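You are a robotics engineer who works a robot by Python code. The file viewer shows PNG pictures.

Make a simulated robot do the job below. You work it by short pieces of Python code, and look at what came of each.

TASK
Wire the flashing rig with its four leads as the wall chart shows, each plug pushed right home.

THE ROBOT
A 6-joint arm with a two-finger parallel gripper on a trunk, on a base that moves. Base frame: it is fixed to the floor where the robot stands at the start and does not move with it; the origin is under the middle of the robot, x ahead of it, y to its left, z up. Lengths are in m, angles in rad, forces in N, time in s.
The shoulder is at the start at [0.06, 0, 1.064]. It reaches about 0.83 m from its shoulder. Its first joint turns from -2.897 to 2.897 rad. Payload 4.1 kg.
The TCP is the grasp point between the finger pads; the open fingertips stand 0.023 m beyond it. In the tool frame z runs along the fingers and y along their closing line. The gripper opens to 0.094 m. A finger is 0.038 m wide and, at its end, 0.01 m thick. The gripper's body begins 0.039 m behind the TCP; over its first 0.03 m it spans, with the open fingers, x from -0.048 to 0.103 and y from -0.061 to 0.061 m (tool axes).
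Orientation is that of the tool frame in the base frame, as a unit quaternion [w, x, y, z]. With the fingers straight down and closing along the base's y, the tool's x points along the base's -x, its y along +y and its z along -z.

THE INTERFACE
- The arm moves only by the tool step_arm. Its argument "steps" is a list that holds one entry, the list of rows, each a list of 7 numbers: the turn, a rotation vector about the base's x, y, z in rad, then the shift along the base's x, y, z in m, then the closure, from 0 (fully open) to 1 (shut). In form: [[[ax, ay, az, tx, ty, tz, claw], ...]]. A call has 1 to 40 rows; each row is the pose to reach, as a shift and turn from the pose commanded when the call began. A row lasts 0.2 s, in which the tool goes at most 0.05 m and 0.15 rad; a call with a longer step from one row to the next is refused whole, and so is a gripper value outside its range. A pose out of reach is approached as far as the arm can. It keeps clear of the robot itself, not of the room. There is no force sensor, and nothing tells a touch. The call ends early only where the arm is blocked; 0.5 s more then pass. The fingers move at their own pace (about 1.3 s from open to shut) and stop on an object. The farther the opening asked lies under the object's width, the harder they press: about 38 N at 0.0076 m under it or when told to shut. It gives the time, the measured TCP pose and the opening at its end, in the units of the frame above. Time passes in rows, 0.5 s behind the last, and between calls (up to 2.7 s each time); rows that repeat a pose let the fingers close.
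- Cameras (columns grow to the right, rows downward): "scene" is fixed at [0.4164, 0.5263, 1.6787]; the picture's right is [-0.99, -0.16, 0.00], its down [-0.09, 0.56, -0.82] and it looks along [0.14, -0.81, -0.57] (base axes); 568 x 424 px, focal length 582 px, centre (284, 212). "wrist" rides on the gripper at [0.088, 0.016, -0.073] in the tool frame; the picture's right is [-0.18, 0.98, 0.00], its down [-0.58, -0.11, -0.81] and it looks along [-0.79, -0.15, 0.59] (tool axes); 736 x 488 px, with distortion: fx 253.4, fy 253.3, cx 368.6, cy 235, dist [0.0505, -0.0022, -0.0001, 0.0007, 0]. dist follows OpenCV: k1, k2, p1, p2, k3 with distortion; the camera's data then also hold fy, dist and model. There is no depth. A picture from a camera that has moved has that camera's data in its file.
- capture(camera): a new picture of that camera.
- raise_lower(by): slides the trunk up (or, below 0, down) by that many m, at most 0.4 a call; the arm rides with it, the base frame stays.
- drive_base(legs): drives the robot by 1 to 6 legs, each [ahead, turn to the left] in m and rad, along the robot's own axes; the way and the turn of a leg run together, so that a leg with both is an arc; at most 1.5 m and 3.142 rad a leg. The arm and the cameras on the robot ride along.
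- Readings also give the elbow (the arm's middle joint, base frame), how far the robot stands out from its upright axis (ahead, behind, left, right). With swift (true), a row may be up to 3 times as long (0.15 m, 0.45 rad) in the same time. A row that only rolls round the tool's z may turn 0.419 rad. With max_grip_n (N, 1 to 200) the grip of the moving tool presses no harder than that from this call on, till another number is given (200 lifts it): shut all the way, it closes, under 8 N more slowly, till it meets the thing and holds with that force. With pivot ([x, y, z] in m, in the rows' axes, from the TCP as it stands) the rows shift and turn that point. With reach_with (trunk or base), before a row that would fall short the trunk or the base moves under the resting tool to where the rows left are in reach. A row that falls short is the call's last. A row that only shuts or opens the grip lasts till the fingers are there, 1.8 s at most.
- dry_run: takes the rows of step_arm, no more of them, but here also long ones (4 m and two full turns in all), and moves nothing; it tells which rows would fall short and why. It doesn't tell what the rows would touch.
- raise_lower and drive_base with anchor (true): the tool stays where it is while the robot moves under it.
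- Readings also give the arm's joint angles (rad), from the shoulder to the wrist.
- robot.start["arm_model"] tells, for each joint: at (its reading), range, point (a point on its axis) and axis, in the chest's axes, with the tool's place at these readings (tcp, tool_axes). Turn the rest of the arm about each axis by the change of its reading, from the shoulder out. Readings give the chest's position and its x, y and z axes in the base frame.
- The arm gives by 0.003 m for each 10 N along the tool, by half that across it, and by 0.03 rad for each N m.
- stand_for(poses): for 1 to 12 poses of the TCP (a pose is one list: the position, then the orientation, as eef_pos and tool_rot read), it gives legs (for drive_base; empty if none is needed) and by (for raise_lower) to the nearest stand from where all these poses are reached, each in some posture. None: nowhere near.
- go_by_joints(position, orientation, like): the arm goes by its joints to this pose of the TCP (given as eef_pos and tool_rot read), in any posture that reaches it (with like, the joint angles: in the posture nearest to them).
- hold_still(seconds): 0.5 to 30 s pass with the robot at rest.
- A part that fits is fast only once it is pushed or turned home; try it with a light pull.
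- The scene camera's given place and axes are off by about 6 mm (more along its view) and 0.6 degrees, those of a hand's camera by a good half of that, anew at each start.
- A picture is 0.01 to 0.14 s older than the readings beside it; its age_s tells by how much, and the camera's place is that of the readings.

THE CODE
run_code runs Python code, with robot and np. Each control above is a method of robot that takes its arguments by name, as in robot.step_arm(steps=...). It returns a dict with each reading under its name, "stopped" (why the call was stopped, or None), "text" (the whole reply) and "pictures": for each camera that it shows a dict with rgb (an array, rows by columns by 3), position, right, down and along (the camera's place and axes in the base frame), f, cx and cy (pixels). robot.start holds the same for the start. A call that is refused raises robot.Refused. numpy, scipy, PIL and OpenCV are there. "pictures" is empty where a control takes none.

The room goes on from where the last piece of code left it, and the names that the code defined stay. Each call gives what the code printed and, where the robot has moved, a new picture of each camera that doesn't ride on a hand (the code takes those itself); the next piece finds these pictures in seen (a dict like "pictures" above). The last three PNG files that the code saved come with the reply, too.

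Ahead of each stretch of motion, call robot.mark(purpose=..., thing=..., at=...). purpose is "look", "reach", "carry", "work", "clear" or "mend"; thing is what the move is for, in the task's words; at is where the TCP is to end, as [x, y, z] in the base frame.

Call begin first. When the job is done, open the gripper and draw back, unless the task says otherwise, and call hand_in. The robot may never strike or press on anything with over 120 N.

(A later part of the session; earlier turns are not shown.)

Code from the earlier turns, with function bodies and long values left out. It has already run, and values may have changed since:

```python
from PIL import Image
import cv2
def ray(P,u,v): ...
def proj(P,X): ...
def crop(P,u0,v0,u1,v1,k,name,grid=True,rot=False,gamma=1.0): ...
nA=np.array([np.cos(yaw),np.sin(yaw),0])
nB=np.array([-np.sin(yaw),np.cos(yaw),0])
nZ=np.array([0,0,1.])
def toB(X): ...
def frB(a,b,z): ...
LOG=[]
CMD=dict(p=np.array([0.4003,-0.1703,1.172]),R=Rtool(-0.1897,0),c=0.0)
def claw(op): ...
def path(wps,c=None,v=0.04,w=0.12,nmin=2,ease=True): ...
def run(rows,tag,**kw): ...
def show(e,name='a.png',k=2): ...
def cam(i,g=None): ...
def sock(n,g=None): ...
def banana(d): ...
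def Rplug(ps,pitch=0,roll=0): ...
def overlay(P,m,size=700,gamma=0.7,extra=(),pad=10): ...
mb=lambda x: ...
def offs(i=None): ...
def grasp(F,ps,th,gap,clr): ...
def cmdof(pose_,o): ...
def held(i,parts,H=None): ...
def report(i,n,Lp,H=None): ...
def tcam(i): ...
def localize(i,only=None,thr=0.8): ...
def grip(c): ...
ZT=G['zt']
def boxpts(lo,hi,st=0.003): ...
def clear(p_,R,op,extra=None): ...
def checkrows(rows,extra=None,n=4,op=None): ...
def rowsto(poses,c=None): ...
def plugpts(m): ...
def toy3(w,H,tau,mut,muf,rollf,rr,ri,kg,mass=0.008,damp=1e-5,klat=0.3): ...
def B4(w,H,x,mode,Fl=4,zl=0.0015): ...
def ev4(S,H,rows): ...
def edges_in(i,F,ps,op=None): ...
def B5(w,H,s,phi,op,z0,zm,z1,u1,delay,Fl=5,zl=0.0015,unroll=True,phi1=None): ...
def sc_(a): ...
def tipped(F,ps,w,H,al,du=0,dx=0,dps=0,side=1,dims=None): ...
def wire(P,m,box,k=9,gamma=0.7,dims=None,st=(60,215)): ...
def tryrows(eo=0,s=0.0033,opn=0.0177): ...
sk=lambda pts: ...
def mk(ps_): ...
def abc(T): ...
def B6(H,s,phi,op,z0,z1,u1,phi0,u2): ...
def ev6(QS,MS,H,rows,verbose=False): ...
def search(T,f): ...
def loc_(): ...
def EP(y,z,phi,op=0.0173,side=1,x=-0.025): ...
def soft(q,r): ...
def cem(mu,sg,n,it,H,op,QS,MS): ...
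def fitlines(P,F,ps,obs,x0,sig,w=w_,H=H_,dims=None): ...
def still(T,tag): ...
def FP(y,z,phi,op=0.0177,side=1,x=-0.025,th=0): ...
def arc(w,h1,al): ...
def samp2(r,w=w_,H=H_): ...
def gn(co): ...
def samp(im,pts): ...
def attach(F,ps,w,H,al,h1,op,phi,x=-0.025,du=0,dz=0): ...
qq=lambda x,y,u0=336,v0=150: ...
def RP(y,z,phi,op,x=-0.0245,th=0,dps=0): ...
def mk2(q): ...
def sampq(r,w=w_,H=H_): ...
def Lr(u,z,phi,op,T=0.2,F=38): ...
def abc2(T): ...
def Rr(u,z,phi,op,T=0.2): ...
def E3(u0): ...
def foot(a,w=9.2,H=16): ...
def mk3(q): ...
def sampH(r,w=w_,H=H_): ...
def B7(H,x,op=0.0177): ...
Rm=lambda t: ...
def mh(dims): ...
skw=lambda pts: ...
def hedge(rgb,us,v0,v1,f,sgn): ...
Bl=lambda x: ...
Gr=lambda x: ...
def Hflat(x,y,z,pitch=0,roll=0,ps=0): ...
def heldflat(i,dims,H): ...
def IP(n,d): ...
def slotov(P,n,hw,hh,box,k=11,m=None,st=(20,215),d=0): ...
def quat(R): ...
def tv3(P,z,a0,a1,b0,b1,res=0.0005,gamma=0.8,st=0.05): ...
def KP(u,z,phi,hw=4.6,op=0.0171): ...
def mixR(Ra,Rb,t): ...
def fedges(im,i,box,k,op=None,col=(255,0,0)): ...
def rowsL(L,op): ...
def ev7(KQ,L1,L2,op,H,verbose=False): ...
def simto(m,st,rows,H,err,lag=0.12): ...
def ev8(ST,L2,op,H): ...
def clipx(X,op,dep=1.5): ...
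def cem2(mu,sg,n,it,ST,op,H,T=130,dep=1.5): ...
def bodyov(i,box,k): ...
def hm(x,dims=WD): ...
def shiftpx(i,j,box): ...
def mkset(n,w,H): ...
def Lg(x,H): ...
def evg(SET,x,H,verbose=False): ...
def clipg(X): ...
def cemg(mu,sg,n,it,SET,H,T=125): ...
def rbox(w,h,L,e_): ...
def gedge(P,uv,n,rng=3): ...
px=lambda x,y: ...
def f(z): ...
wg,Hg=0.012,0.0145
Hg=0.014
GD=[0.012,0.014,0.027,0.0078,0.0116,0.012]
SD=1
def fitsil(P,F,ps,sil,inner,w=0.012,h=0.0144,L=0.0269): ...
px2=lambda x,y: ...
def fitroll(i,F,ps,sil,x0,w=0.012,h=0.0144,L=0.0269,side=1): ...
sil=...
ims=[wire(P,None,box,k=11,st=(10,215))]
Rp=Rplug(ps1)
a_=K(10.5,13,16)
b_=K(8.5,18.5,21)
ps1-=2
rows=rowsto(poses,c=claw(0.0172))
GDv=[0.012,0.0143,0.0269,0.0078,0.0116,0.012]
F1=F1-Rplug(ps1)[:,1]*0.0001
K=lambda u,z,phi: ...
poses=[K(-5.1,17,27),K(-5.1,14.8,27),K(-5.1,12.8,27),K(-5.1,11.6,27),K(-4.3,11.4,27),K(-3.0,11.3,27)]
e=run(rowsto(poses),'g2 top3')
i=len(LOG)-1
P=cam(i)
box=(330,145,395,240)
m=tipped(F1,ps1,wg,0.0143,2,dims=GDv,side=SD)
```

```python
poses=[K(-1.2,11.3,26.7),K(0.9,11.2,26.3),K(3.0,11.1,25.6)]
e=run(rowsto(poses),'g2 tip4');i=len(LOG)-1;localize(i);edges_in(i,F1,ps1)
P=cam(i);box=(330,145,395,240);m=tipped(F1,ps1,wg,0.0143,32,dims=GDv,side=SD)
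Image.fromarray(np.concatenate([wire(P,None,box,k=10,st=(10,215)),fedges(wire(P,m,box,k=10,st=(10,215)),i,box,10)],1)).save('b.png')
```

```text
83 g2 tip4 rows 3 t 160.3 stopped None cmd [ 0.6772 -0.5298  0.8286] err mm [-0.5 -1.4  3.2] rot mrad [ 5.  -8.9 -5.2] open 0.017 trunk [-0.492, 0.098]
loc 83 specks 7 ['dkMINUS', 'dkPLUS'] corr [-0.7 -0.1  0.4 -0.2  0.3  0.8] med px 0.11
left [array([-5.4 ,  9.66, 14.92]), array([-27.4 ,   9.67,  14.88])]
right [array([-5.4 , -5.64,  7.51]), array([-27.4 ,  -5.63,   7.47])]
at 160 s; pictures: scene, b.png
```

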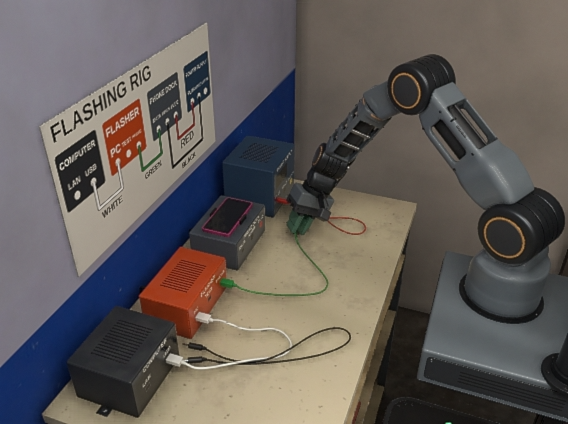

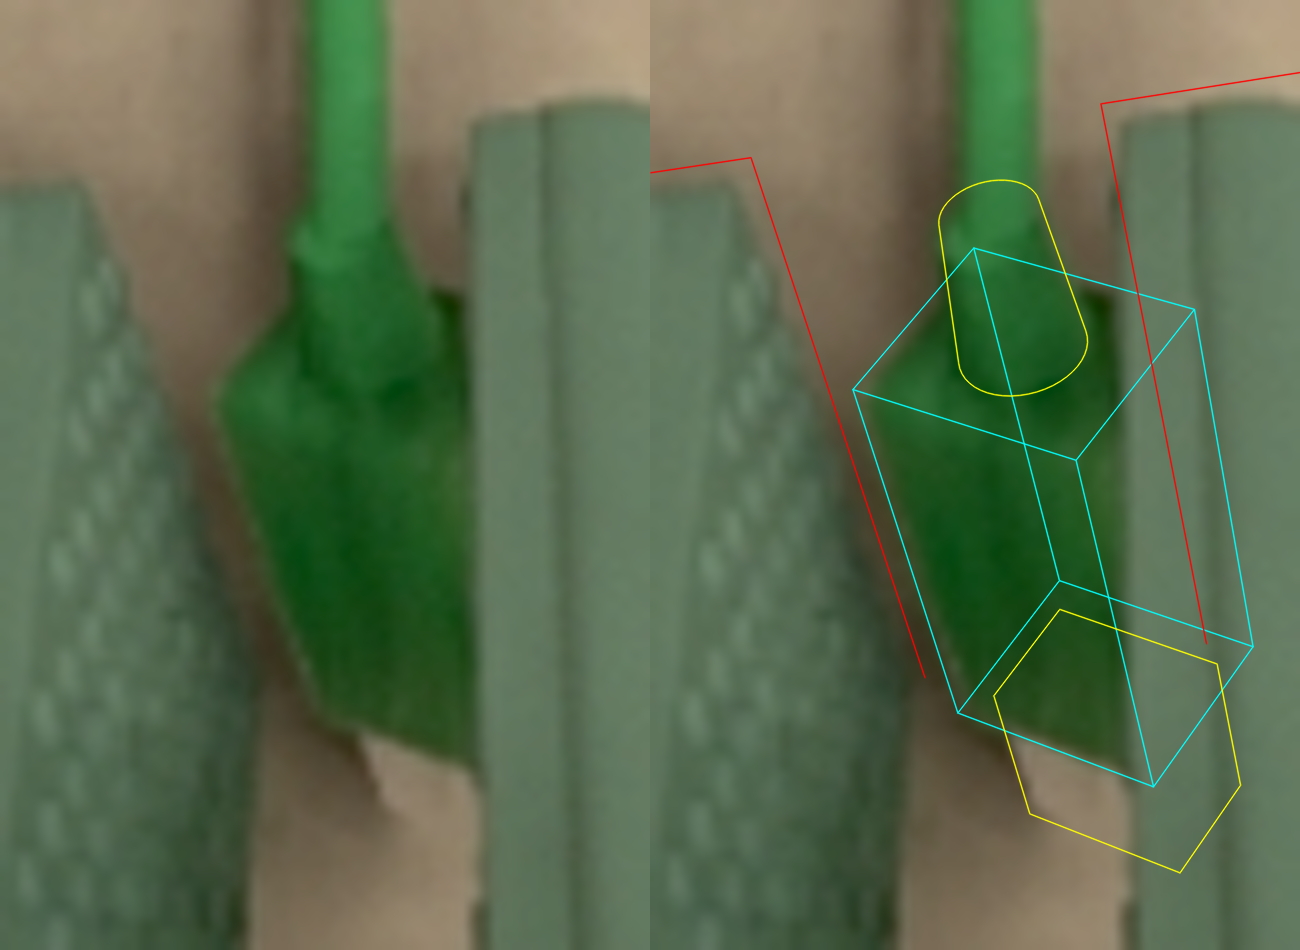

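```python
L2m=[(4.8,10.1,24),(6.4,9.0,22),(8.0,7.9,19.7),(9.4,7.2,17),(10.4,7.0,14.5)]
rows=rowsto([K(*l) for l in L2m]);checkrows(rows,op=0.0167)
e=run(rows,'g2 tip5');i=len(LOG)-1;localize(i);edges_in(i,F1,ps1)
P=cam(i);box=(330,145,395,245);m=tipped(F1,ps1,wg,Hg,66,du=-0.0018,dims=GD,side=SD)
Image.fromarray(np.concatenate([wire(P,None,box,k=10,st=(10,215)),fedges(wire(P,m,box,k=10,st=(10,215)),i,box,10)],1)).save('b.png')
```

```text
clearance mm [(('fingers', 'bench'), -1.5), (('rail', 'dock'), 20.5), (('block', 'ps'), 38.0), (('rail', 'bench'), 39.6)]
84 g2 tip5 rows 5 t 161.7 stopped None cmd [ 0.6855 -0.5226  0.8275] err mm [-0.8 -1.8 -0.5] rot mrad [ 4.  -3.1 -2.7] open 0.0164 trunk [-0.492, 0.098]
loc 84 specks 8 ['dkPLUS'] corr [-0.2 -0.3  0.5  0.2  0.1  0.5] med px 0.12
left [array([-5.34, 16.08,  6.81]), array([-27.34,  16.05,   6.84])]
right [array([-5.32,  0.21,  2.7 ]), array([-27.32,   0.17,   2.73])]
at 162 s; pictures: scene, b.png
```

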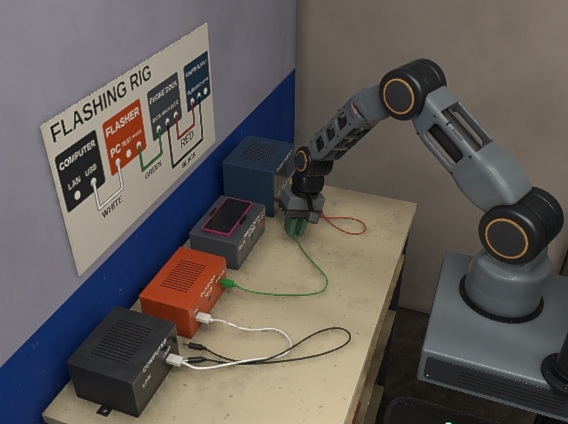

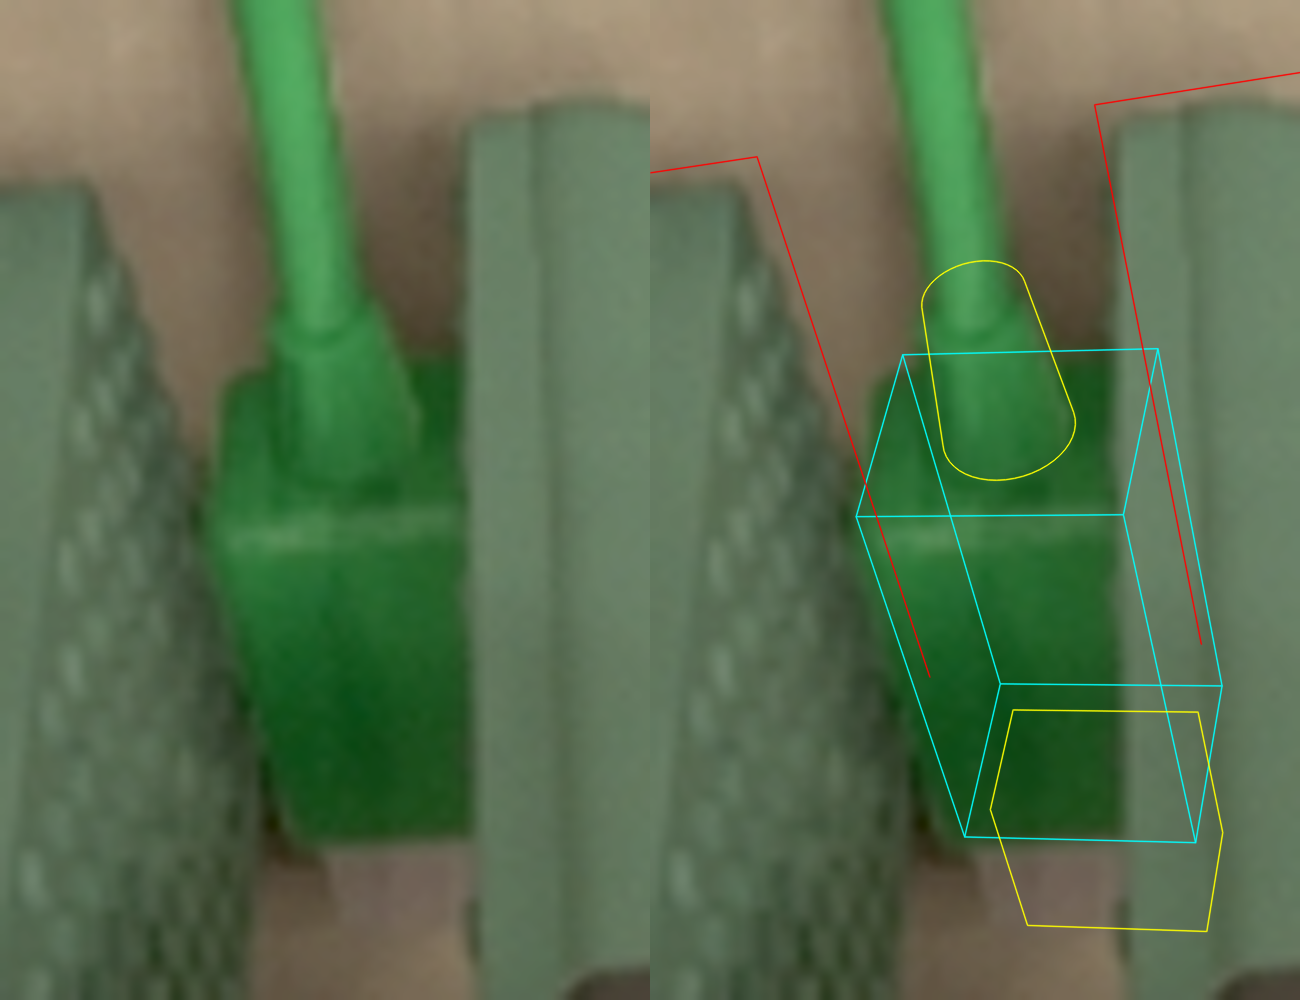

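```python
robot.mark(purpose='reach',thing='green lead, second plug',at=[float(v) for v in CMD['p']])
e=run([grip(1.0)(),grip(1.0)()],'grip g2');i=len(LOG)-1
box=(340,165,390,245);k=11
ims=[wire(tcam(68),hm([0.0252,0,-0.0206,0.2,0,0],GD),box,k=k,st=(5,200)),wire(tcam(i),None,box,k=k,st=(5,200)),wire(tcam(i),hm([0.0252,0,-0.0206,0.2,0,0],GD),box,k=k,st=(5,200))]
Image.fromarray(np.concatenate(ims,1)).save('a.png')
```

```text
85 grip g2 rows 2 t 162.7 stopped None cmd [ 0.6855 -0.5226  0.8275] err mm [-0.8 -1.6 -0.5] rot mrad [ 4.  -3.1 -2.7] open 0.0137 trunk [-0.492, 0.098]
at 163 s; pictures: scene, a.png
```

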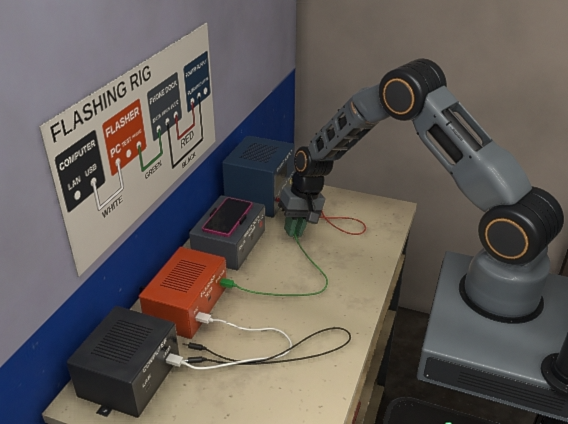

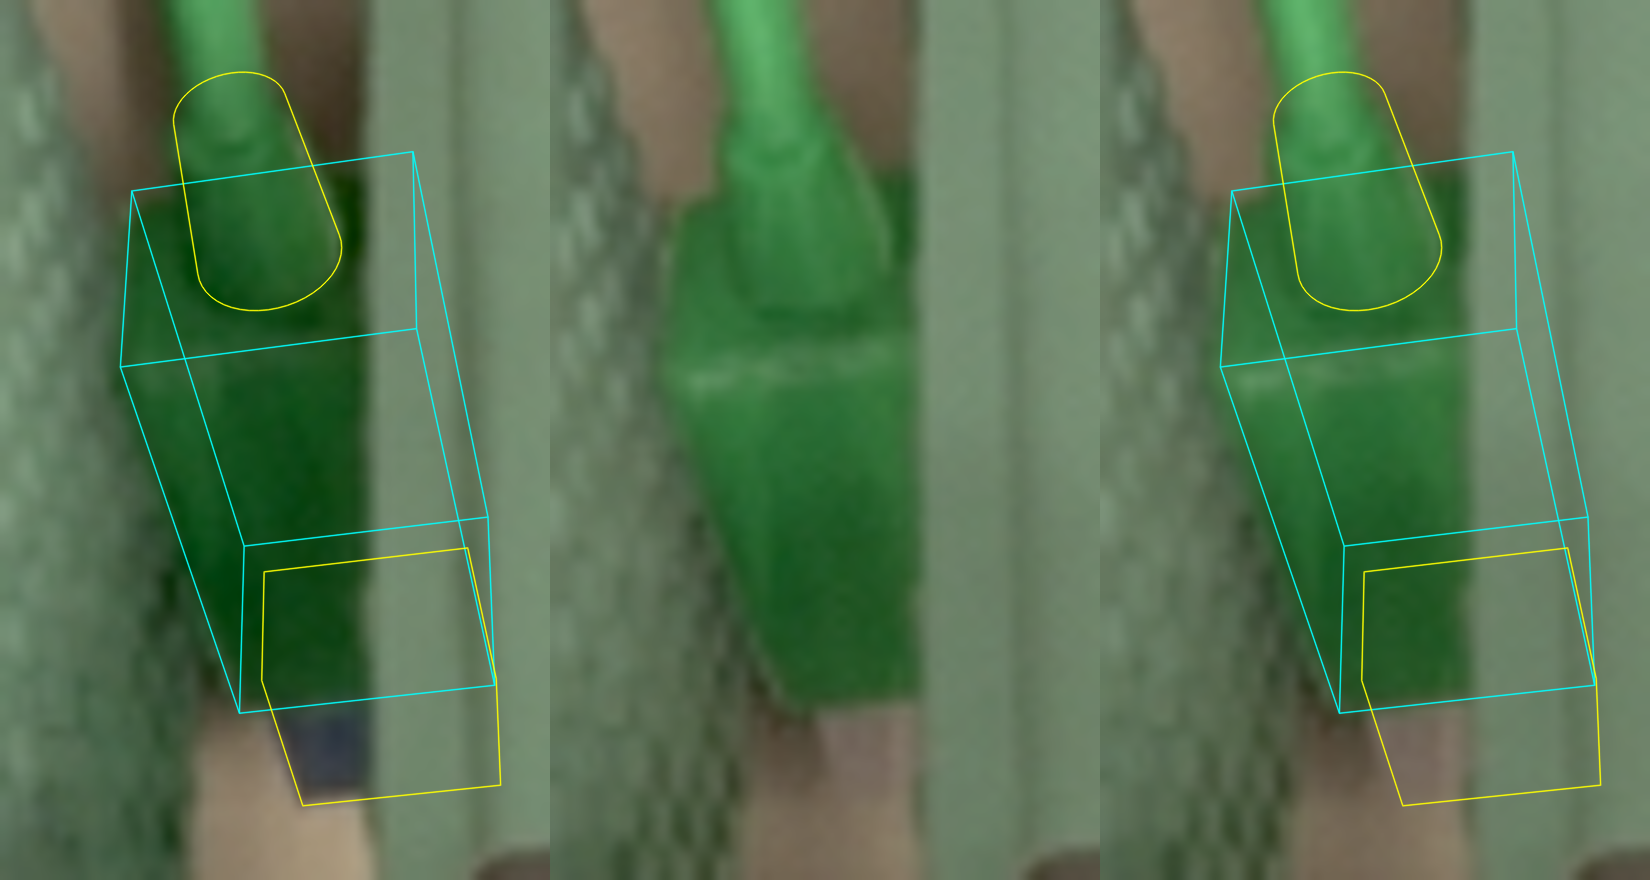

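```python
def tri(obs):
    A_=np.zeros((3,3));b_=np.zeros(3)
    for P,u,v in obs:
        o_,d=ray(P,u,v);d=d/np.linalg.norm(d);M=np.eye(3)-np.outer(d,d);A_+=M;b_+=M@o_
    X=np.linalg.solve(A_,b_);return toB(X),[np.round(proj(P,X)-[u,v],1) for P,u,v in obs]
crop(cam(64),540,130,736,300,6,'a.png',gamma=0.6);crop(cam(81),560,100,736,270,6,'b.png',gamma=0.6)
S=dict(cam('S'),rgb=LOG[85]['S']['rgb']);crop(S,190,185,275,250,12,'c.png',gamma=0.6)
```

```text
at 163 s; pictures: a.png, b.png, c.png
```

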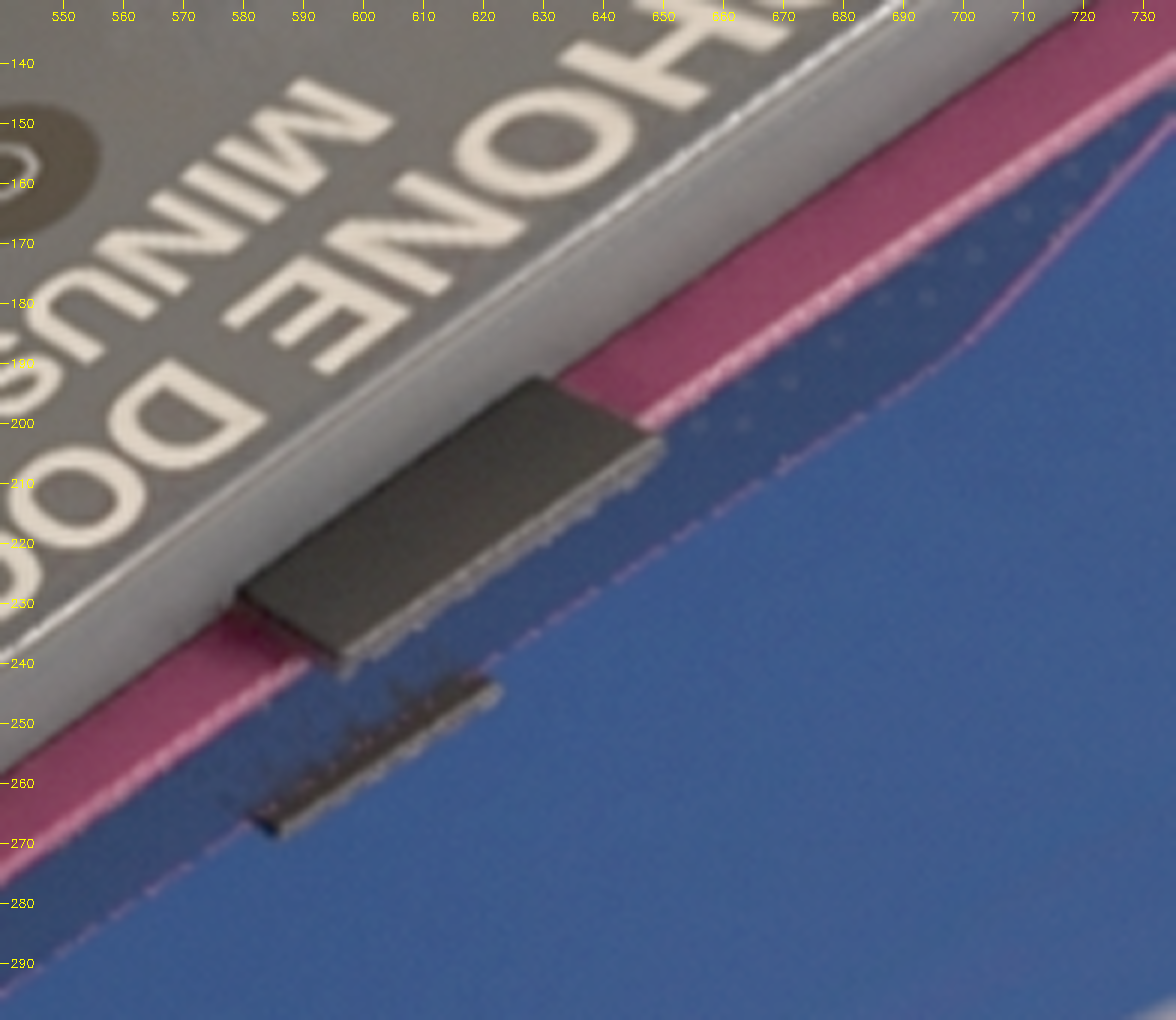

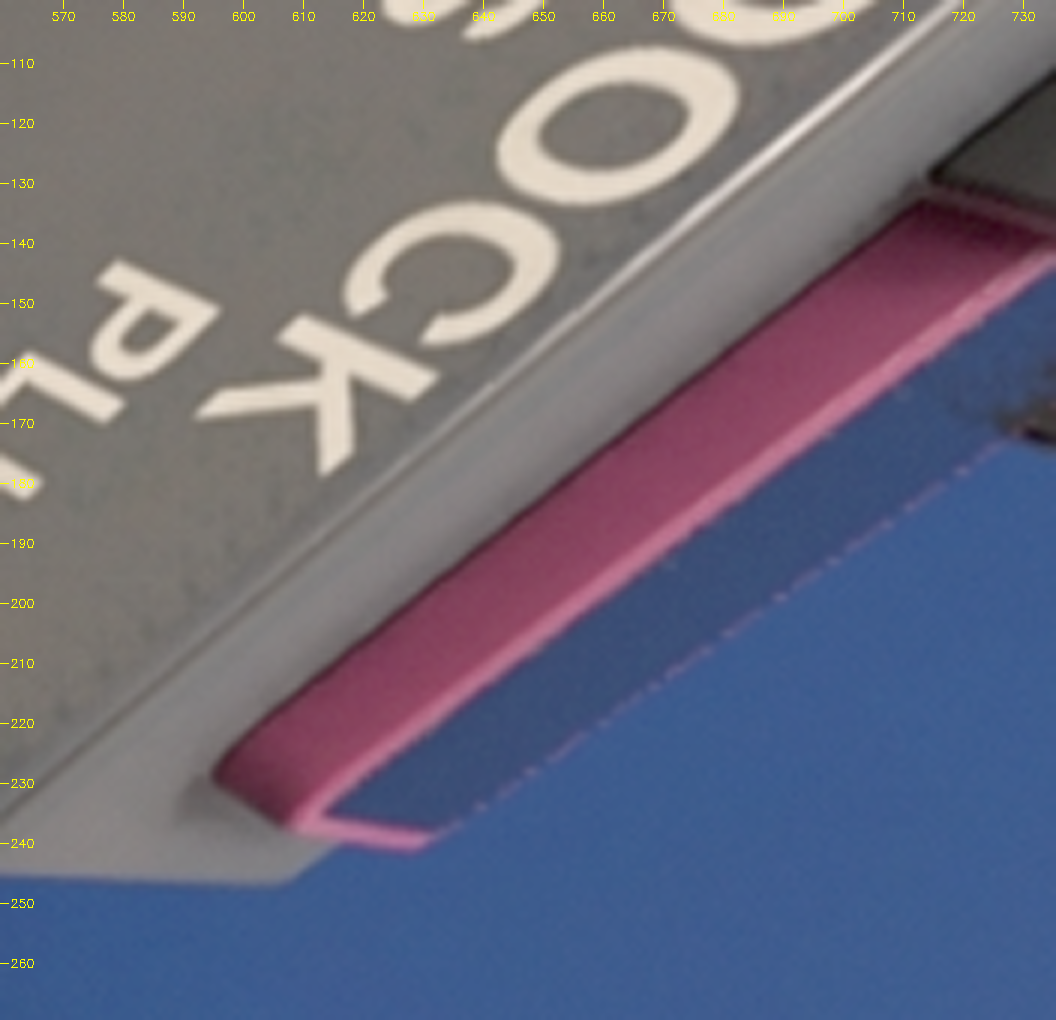

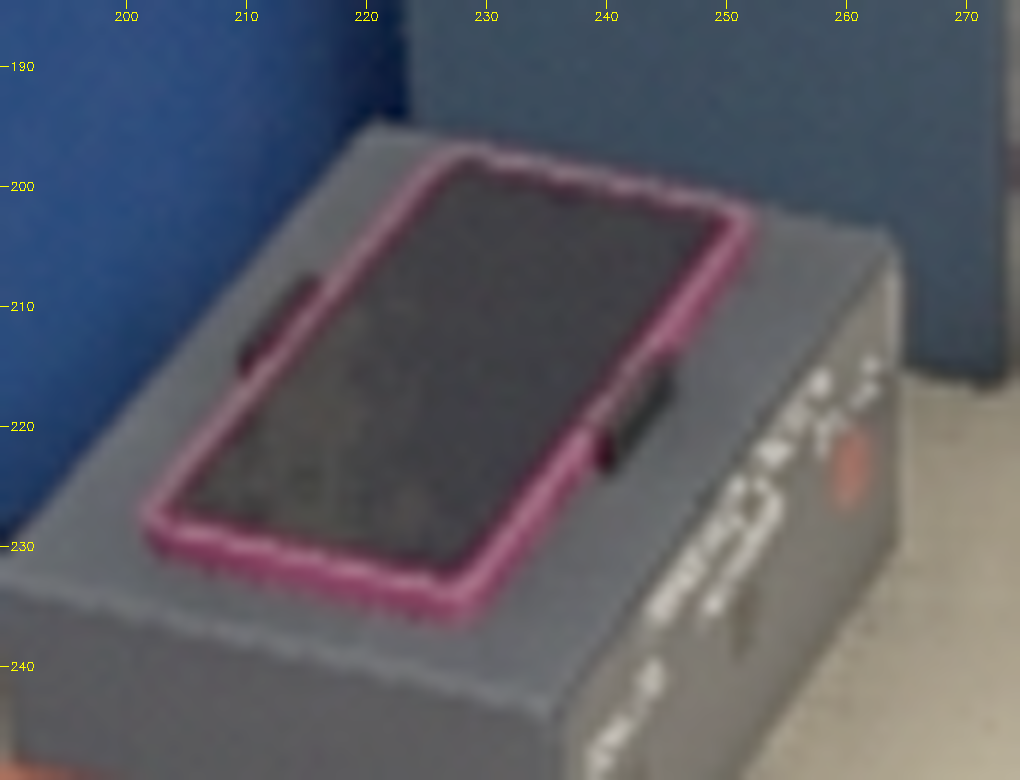

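```python
print('phone corner',tri([(cam(81),608.5,237),(S,251.7,202.2)]));print('clip top',tri([(cam(64),595.5,238.5),(S,245,214.8)]));print('clip foot',tri([(cam(64),579,228.5),(cam(81),714.5,129)]))
phone=np.r_[boxpts((0.778,-0.497,0.883),(0.85,-0.357,0.892),0.003),boxpts((0.773,-0.444,0.883),(0.78,-0.41,0.895),0.002)]@np.array([nA,nB,nZ])
H=Hflat(0.0246,0,0.0201,0.2,0);dS=nB*0.0;o=(frB(-0.0012,-0.001,0),np.eye(3))
p_,R=IP('DATA',0);print(sorted([(round(1000*v,1),k_) for k_,v in clear(p_,R,0.014,{'phone':(phone,0)}).items()])[:5])
p0=CMD['p'].copy();R0=CMD['R'].copy();tgt=IP('DATA',0.0165);pre=IP('DATA',0.038)
wps=[(p0+nZ*0.022-nA*0.002,mixR(R0,tgt[1],0.1)),(frB(0.682,-0.45,0.864),mixR(R0,tgt[1],0.65)),pre,tgt]
rows=path(wps,v=0.035,w=0.125);checkrows(rows,extra={'phone':(phone,0)},op=0.014);print(len(rows))
print(robot.dry_run(steps=[[[float(v) for v in r_] for r_ in rows]])['text'][:200])
robot.mark(purpose='carry',thing='green lead plug to DOCK DATA',at=[float(v) for v in tgt[0]])
e=run(rows,'DATA 16');i=len(LOG)-1;localize(i,['TEST','dkMINUS','dkPLUS']);report(i,'DATA',0.012,H)
show(e);box=(335,165,400,265)
Image.fromarray(np.concatenate([wire(cam(i),None,box,k=10,st=(10,200)),slotov(cam(i),'DATA',0.0069,0.0049,box,k=10,m=heldflat(i,GD,H),st=(10,200))],1)).save('b.png')
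```

```text
phone corner (array([ 0.7853, -0.4958,  0.8888]), [array([-0.1, -0.3]), array([ 0. , -0.1])])
clip top (array([ 0.7793, -0.4406,  0.8899]), [array([-0.5, -1.4]), array([-0. , -0.4])])
clip foot (array([ 0.7782, -0.4418,  0.8816]), [array([0., 0.]), array([-0.,  0.])])
[(4.4, ('fingers', 'dock')), (14.3, ('rail', 'phone')), (15.0, ('block', 'phone')), (16.9, ('rail', 'dock')), (23.9, ('block', 'dock'))]
clearance mm [(('fingers', 'bench'), 10.0), (('block', 'phone'), 19.0), (('fingers', 'dock'), 20.9), (('rail', 'dock'), 22.5)]
11
every row is in reach
86 DATA 16 rows 11 t 165.4 stopped None cmd [ 0.7185 -0.3708  0.8608] err mm [-1.5 -1.9  0.3] rot mrad [ 4.5 -2.1 -1.2] open 0.0137 trunk [-0.492, 0.098]
loc 86 specks 14 ['TEST', 'dkPLUS'] corr [-0.5  0.5  0.4  0.5 -0.1 -0.3] med px 0.21
view 86 shoulder-sock mm [-16.23   0.21   0.15] tip-sock [-4.23  0.13  0.18] roll,pitch(down+),yaw [ 0.26 -0.1  -0.08] | tool-cmd [-0.96 -0.93  0.11] [ 4.5 -1.8 -1.4]
at 165 s; pictures: scene, a.png, b.png
```

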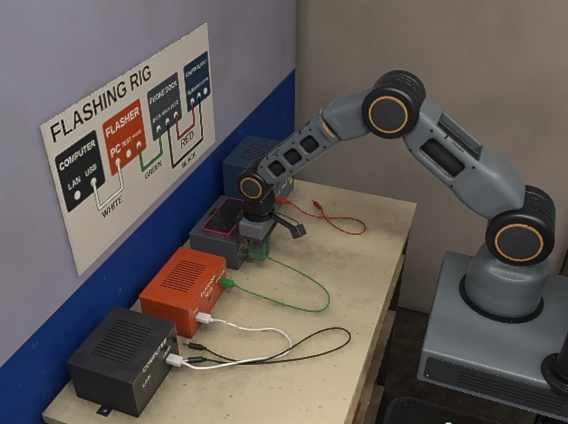

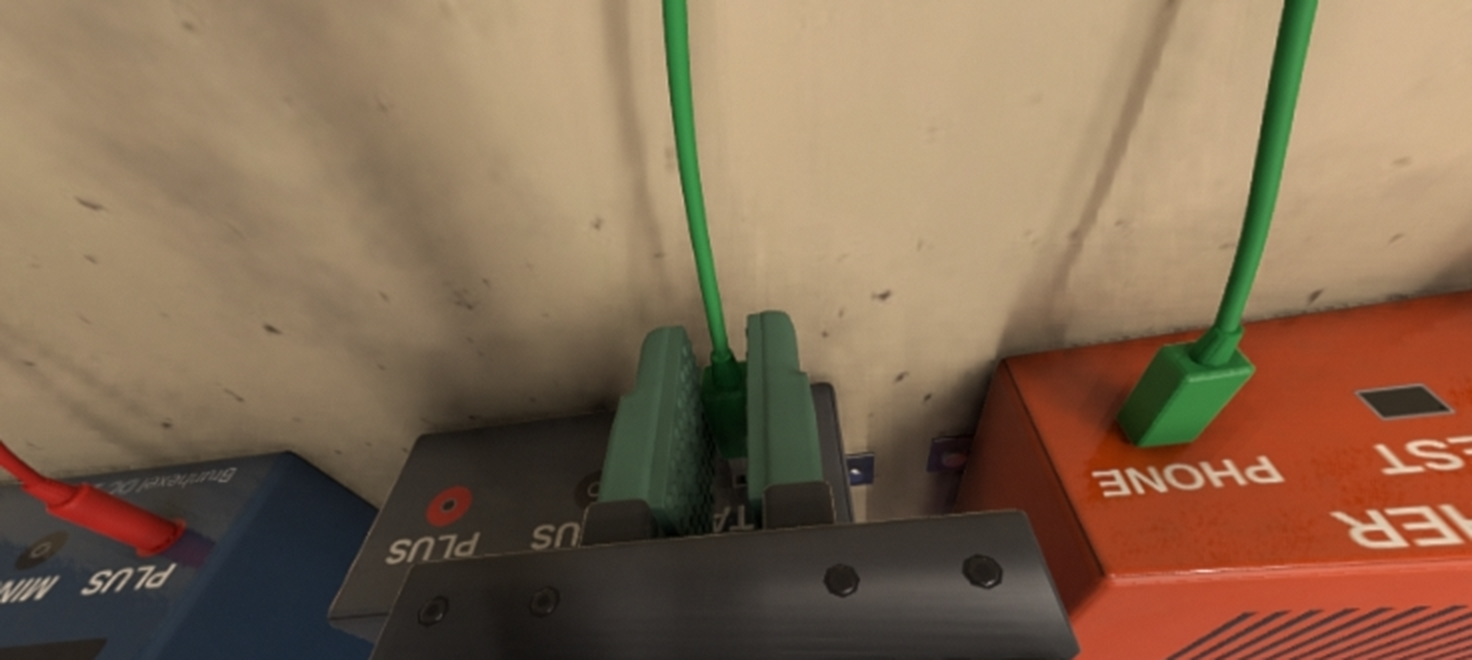

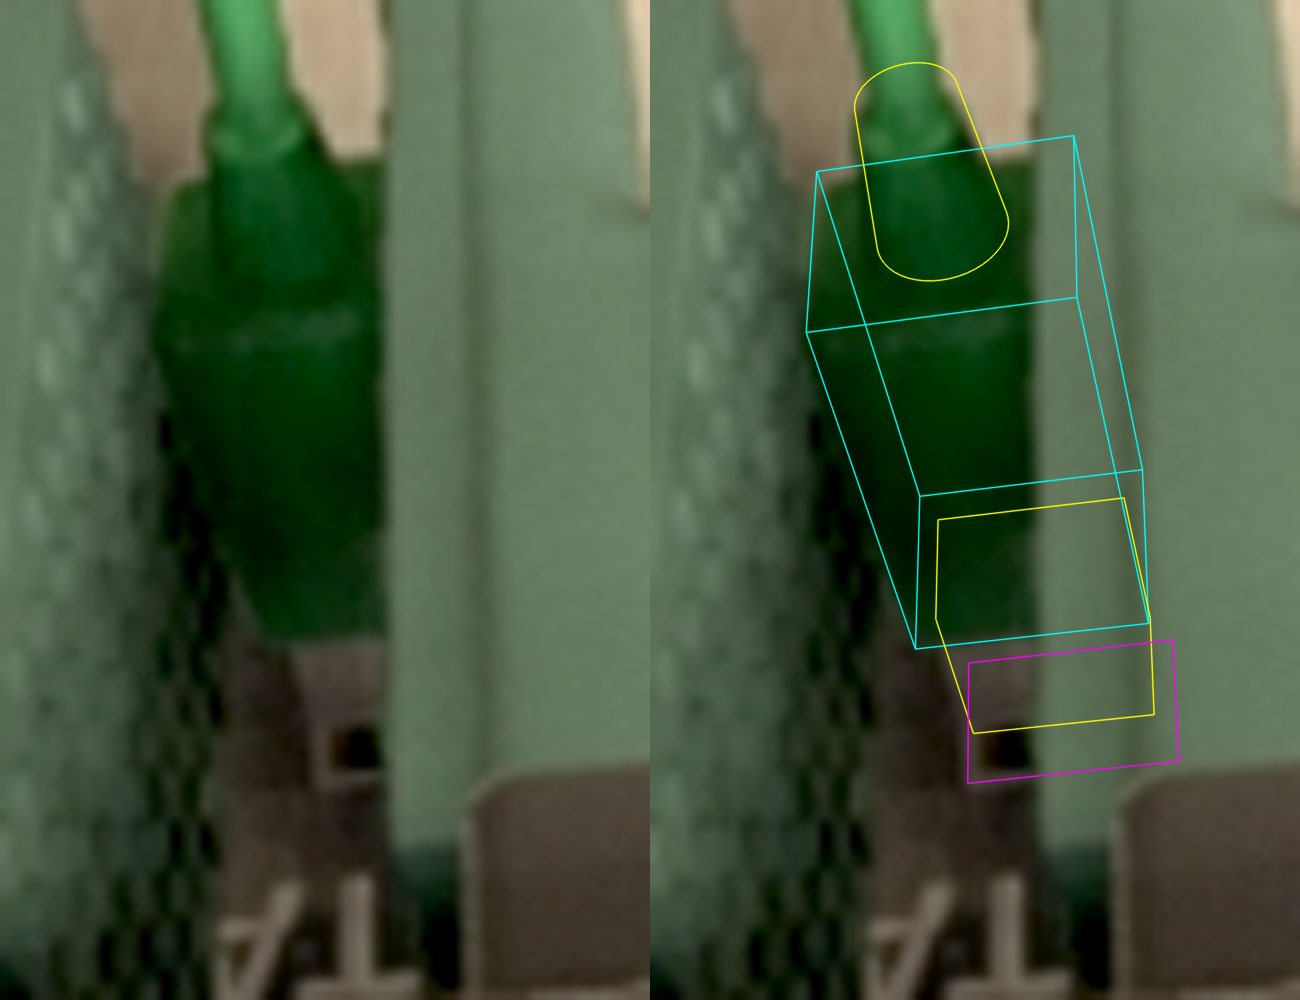

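```python
o=offs(86);dS=nB*0.0001+nZ*0.0001
robot.mark(purpose='work',thing='green lead plug into DOCK DATA',at=[float(v) for v in IP('DATA',0)[0]])
rows=rowsto([IP('DATA',d) for d in (0.0148,0.013,0.011,0.0085,0.006)])
e=run(rows,'g2 feed');i=len(LOG)-1;localize(i,['TEST','dkMINUS','dkPLUS']);report(i,'DATA',0.012,H)
_,R,p_=held(i,None,H);dd=toB(p_-sock('DATA'))[0]
if dd>-0.0098:
    rows=rowsto([IP('DATA',d) for d in (0.003,0.0,-0.003,-0.0055,-0.007)])
    e=run(rows,'g2 push');i=len(LOG)-1;localize(i,['TEST','dkMINUS','dkPLUS']);report(i,'DATA',0.012,H)
Image.fromarray(np.concatenate([wire(cam(i),None,box,k=10,st=(10,200)),slotov(cam(i),'DATA',0.0069,0.0049,box,k=10,m=heldflat(i,GD,H),st=(10,200))],1)).save('b.png')
```

```text
87 g2 feed rows 5 t 166.8 stopped None cmd [ 0.7287 -0.3709  0.8608] err mm [-4.  -0.7 -0.6] rot mrad [ 2.5  1.5 -2.6] open 0.0137 trunk [-0.492, 0.098]
loc 87 specks 12 ['dkPLUS'] corr [-1.3  0.8  0.2  0.4  0.2  0.3] med px 0.13
view 87 shoulder-sock mm [-8.01  0.01 -0.44] tip-sock [ 3.99 -0.07 -0.5 ] roll,pitch(down+),yaw [-0.21  0.28 -0.08] | tool-cmd [-2.87 -0.95 -0.31] [ 0.9  3.  -2.8]
88 g2 push rows 5 t 168.0 stopped None cmd [ 0.7417 -0.3709  0.8608] err mm [-6.8 -0.8 -0.2] rot mrad [ 5.4 13.8 -2.7] open 0.0137 trunk [-0.492, 0.098]
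loc 88 specks 13 ['dkPLUS'] corr [-0.8  0.5  0.5 -0.1  0.2  0.3] med px 0.16
view 88 shoulder-sock mm [ 0.56 -0.11 -0.6 ] tip-sock [12.56 -0.18 -0.8 ] roll,pitch(down+),yaw [-0.03  1.   -0.05] | tool-cmd [-7.05 -1.07 -0.16] [ 4.1 15.6 -2.4]
at 168 s; pictures: scene, b.png
```

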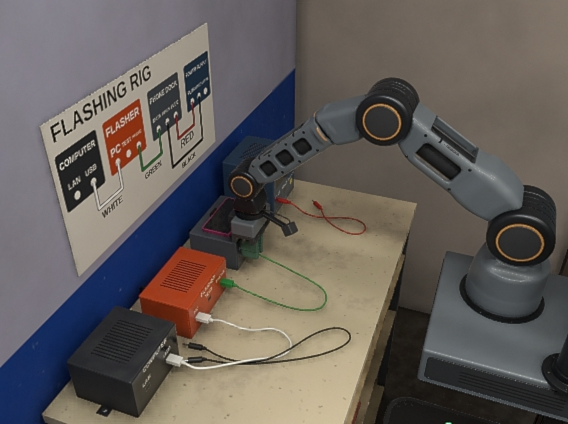

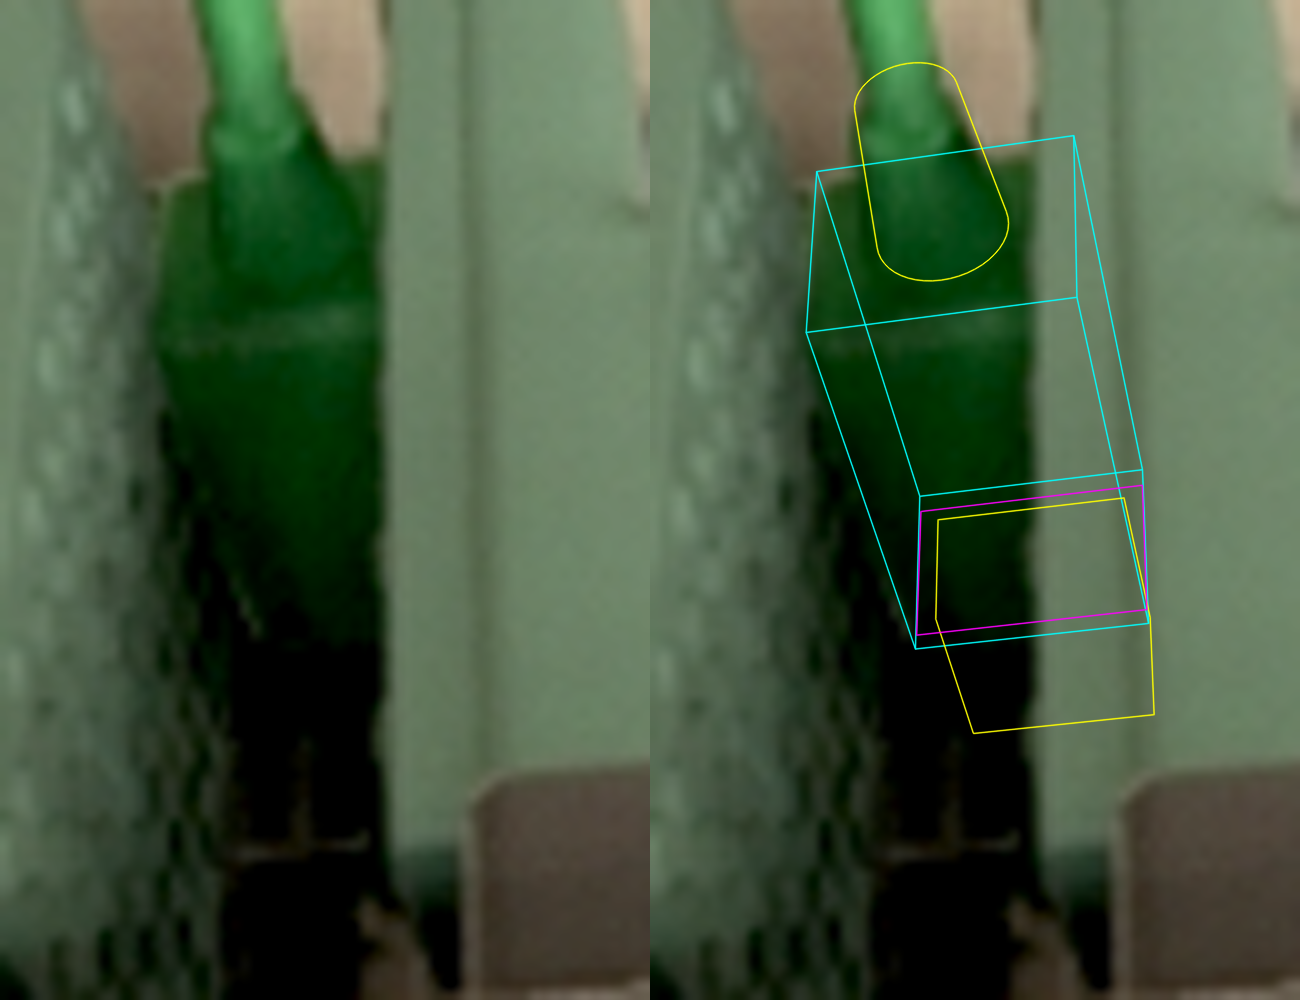

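```python
rows=rowsto([IP('DATA',d) for d in (-0.008,-0.0045,-0.001,0.0009)])
e=run(rows,'g2 pull');i=len(LOG)-1;localize(i,['TEST','dkMINUS','dkPLUS']);report(i,'DATA',0.012,H)
acc=np.mean([robot.capture(camera='scene')['pictures']['scene']['rgb'].astype(float) for _ in range(6)],0);S=dict(cam('S'),rgb=acc)
BD=[0.0057,0.0275,0.014];xr=np.array([0.6785,-0.670,0.0057,-42,0]+BD)
box=(305,192,335,222)
Image.fromarray(np.concatenate([wire(S,None,box,k=24,st=(10,200)),cv2.resize(overlay(dict(S,rgb=acc.astype(np.uint8)),mb(xr),size=720,pad=7),(720,720))],1)).save('b.png')
Image.fromarray(tv3(dict(S,rgb=acc.astype(np.uint8)),ZT+0.004,0.42,0.80,-0.80,0.0,res=0.0005)).save('a.png')
crop(cam(i),0,190,150,310,8,'c.png',gamma=0.7)
```

```text
89 g2 pull rows 4 t 168.9 stopped None cmd [ 0.7338 -0.3709  0.8608] err mm [ 0.8 -0.8 -0.6] rot mrad [ 4.7 -0.3 -0.6] open 0.0137 trunk [-0.492, 0.098]
loc 89 specks 11 ['dkPLUS'] corr [-0.4  1.   0.1 -0.7  0.2 -0. ] med px 0.16
view 89 shoulder-sock mm [ 0.54 -0.11 -0.58] tip-sock [12.54 -0.18 -0.62] roll,pitch(down+),yaw [-0.03  0.18 -0.05] | tool-cmd [ 0.54 -1.11 -0.49] [ 4.   1.4 -2.2]
at 169 s; pictures: scene, b.png, a.png, c.png
```

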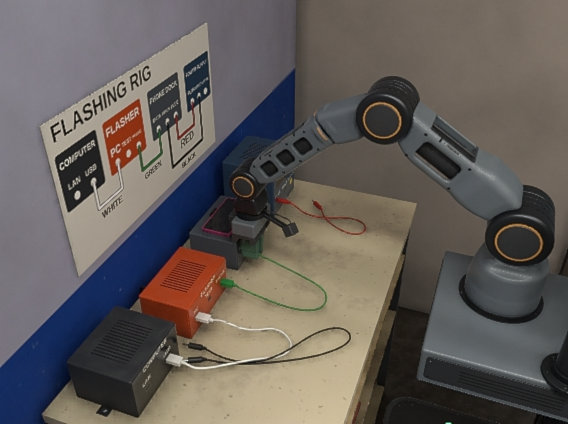

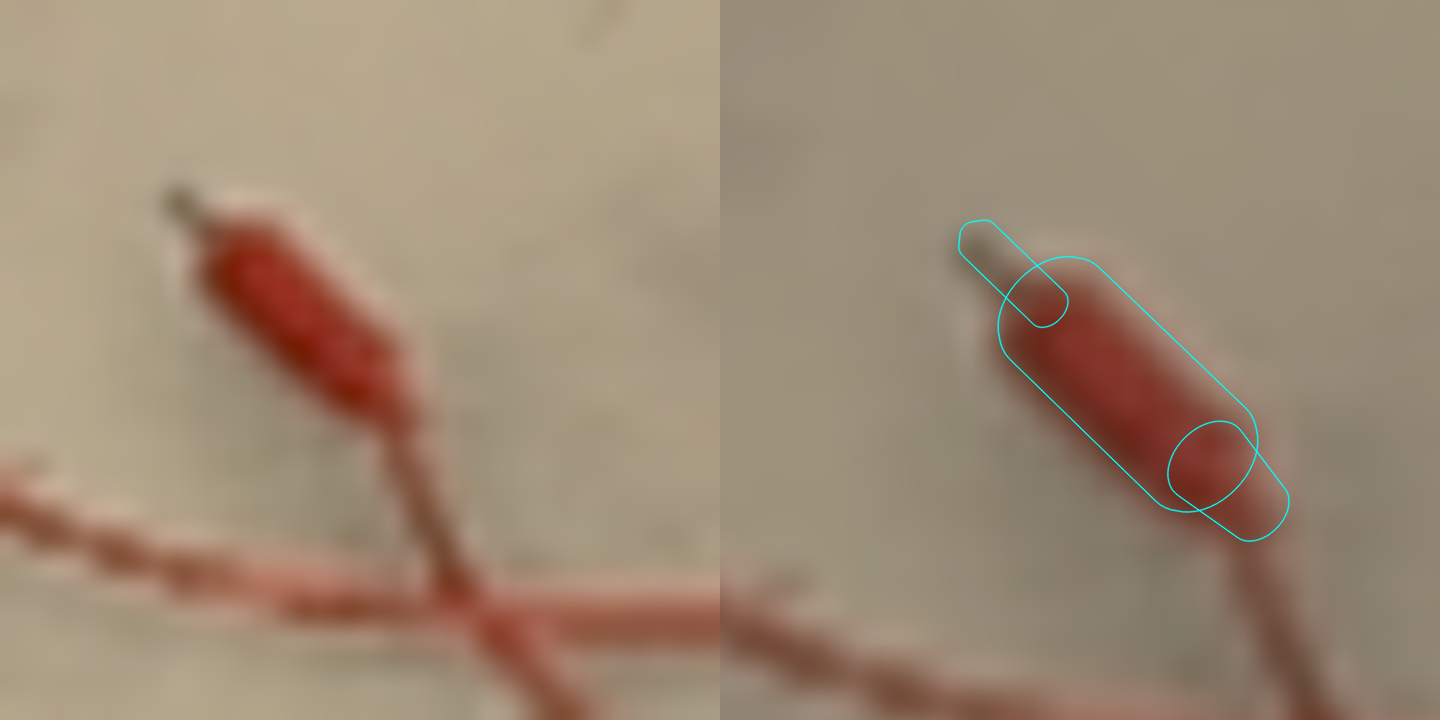

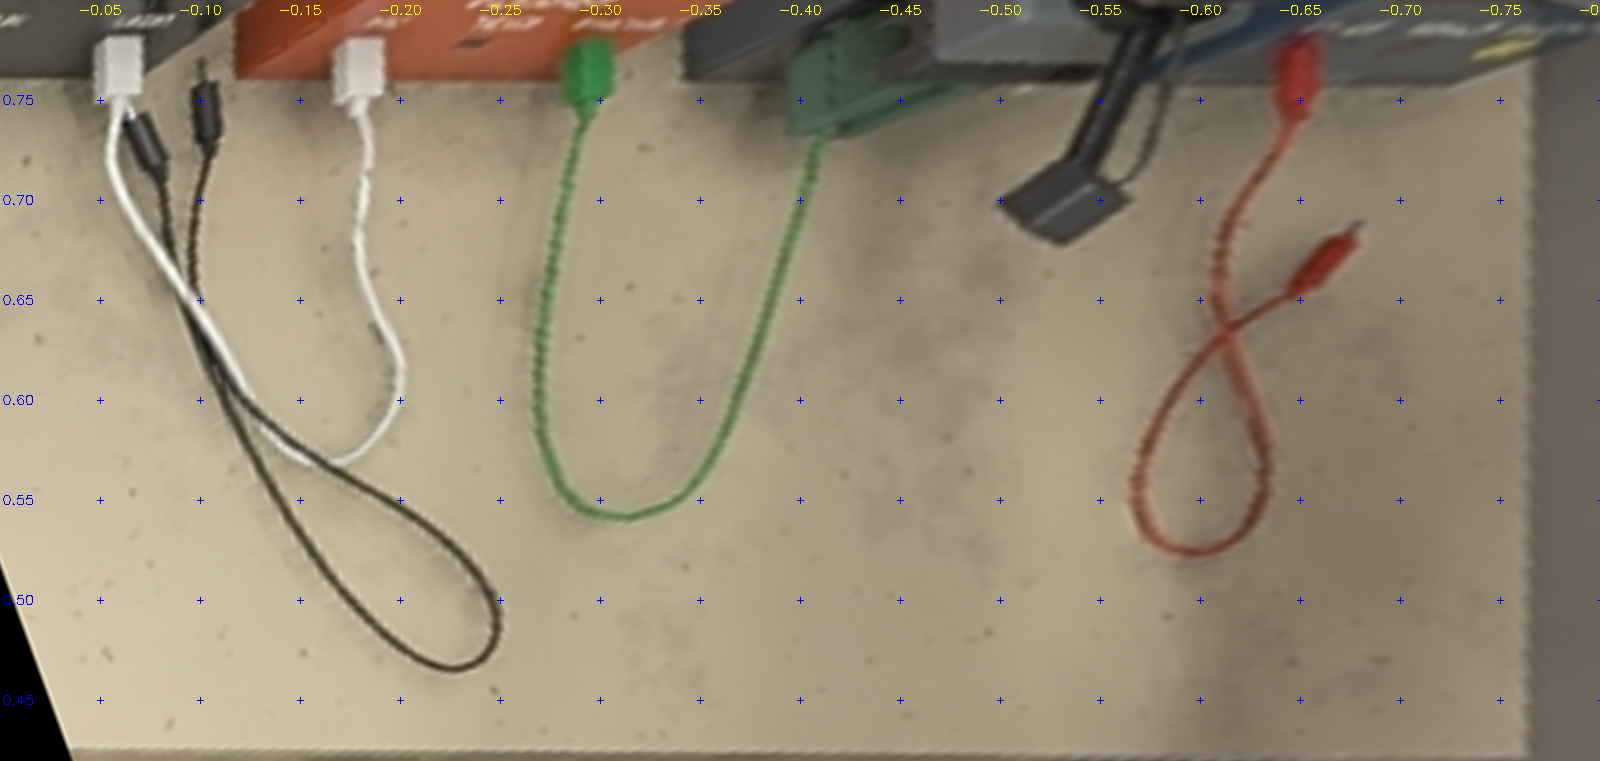

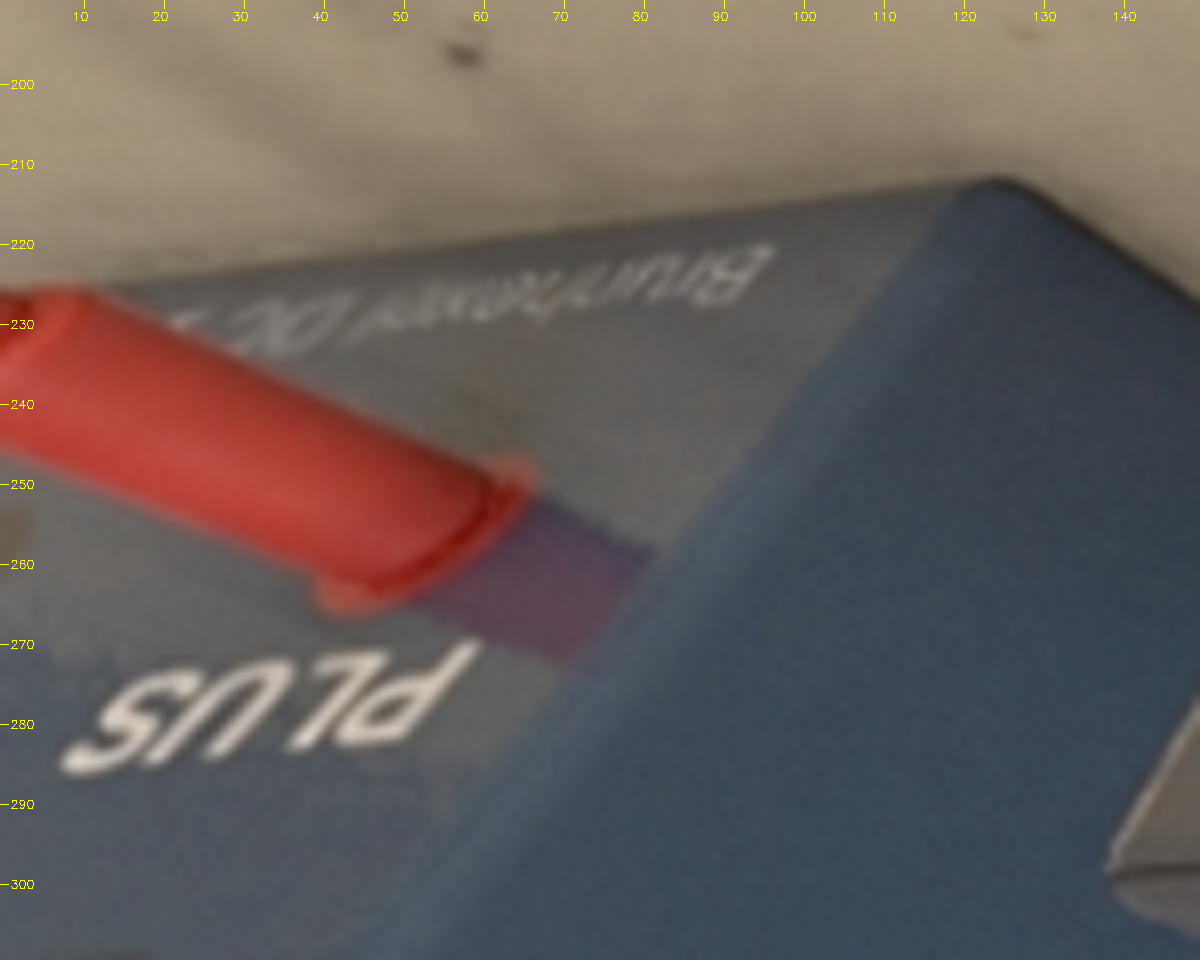

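```python
Fr=frB(0.6775,-0.6685,ZT+0.0057);psr=-42.;o=(frB(-0.001,-0.0018,0.0),np.eye(3))
tgt=cmdof(grasp(Fr,psr,0,0.005,0.002),o);up=(tgt[0]+nZ*0.03,tgt[1])
p0=CMD['p'].copy();R0=CMD['R'].copy();c_open=claw(0.026)
save=dict(CMD);CMD['c']=c_open
wps=[(p0+nZ*0.022-nA*0.008,R0),(frB(0.69,-0.45,0.892),mixR(R0,tgt[1],0.25)),(frB(0.664,-0.61,0.88),mixR(R0,tgt[1],0.9)),up,tgt]
rows=path(wps,v=0.04,w=0.12)
redp=plugpts((banana(BD),Rplug(0),sock('psPLUS')))
checkrows(rows,extra={'phone':(phone,0),'red':(redp,0)},op=0.026,n=6);CMD.update(save)
print(len(rows));print(robot.dry_run(steps=[[[float(v) for v in r_] for r_ in rows]])['text'][:200])
robot.mark(purpose='clear',thing='green lead plug in DOCK DATA',at=[float(v) for v in wps[0][0]])
e=run([grip(c_open)()],'g2 release')
assert e['r']['opening']>0.022
robot.mark(purpose='reach',thing='red lead, free plug',at=[float(v) for v in tgt[0]])
e=run(rows,'at r1');i=len(LOG)-1;localize(i);edges_in(i,Fr,psr)
show(e);xr=np.array([0.6775,-0.6685,0.0057,-42,0]+BD);Image.fromarray(overlay(cam(i),mb(xr))).save('b.png')
```

```text
clearance mm [(('fingers', 'bench'), 2.0), (('fingers', 'dock'), 9.3), (('rail', 'phone'), 26.0), (('fingers', 'phone'), 26.7), (('block', 'phone'), 28.4), (('rail', 'red'), 29.8)]
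11
every row is in reach
90 g2 release rows 1 t 169.7 stopped None cmd [ 0.7338 -0.3709  0.8608] err mm [-0.3 -0.9  0.3] rot mrad [ 4.8 -2.3 -0.6] open 0.0259 trunk [-0.492, 0.098]
91 at r1 rows 11 t 172.3 stopped None cmd [ 0.6607 -0.6506  0.8258] err mm [-2.5 -1.7 -1.5] rot mrad [ 3.   3.3 -5.5] open 0.0259 trunk [-0.492, 0.098]
loc 91 specks 6 [] corr [-0.4  1.8 -4.2 -0.8  1.   1.8] med px 0.49
left [array([-6.34, 12.75,  2.54]), array([-28.34,  12.95,   2.67])]
right [array([ -6.58, -13.15,   2.57]), array([-28.58, -12.95,   2.7 ])]
at 172 s; pictures: scene, a.png, b.png
```

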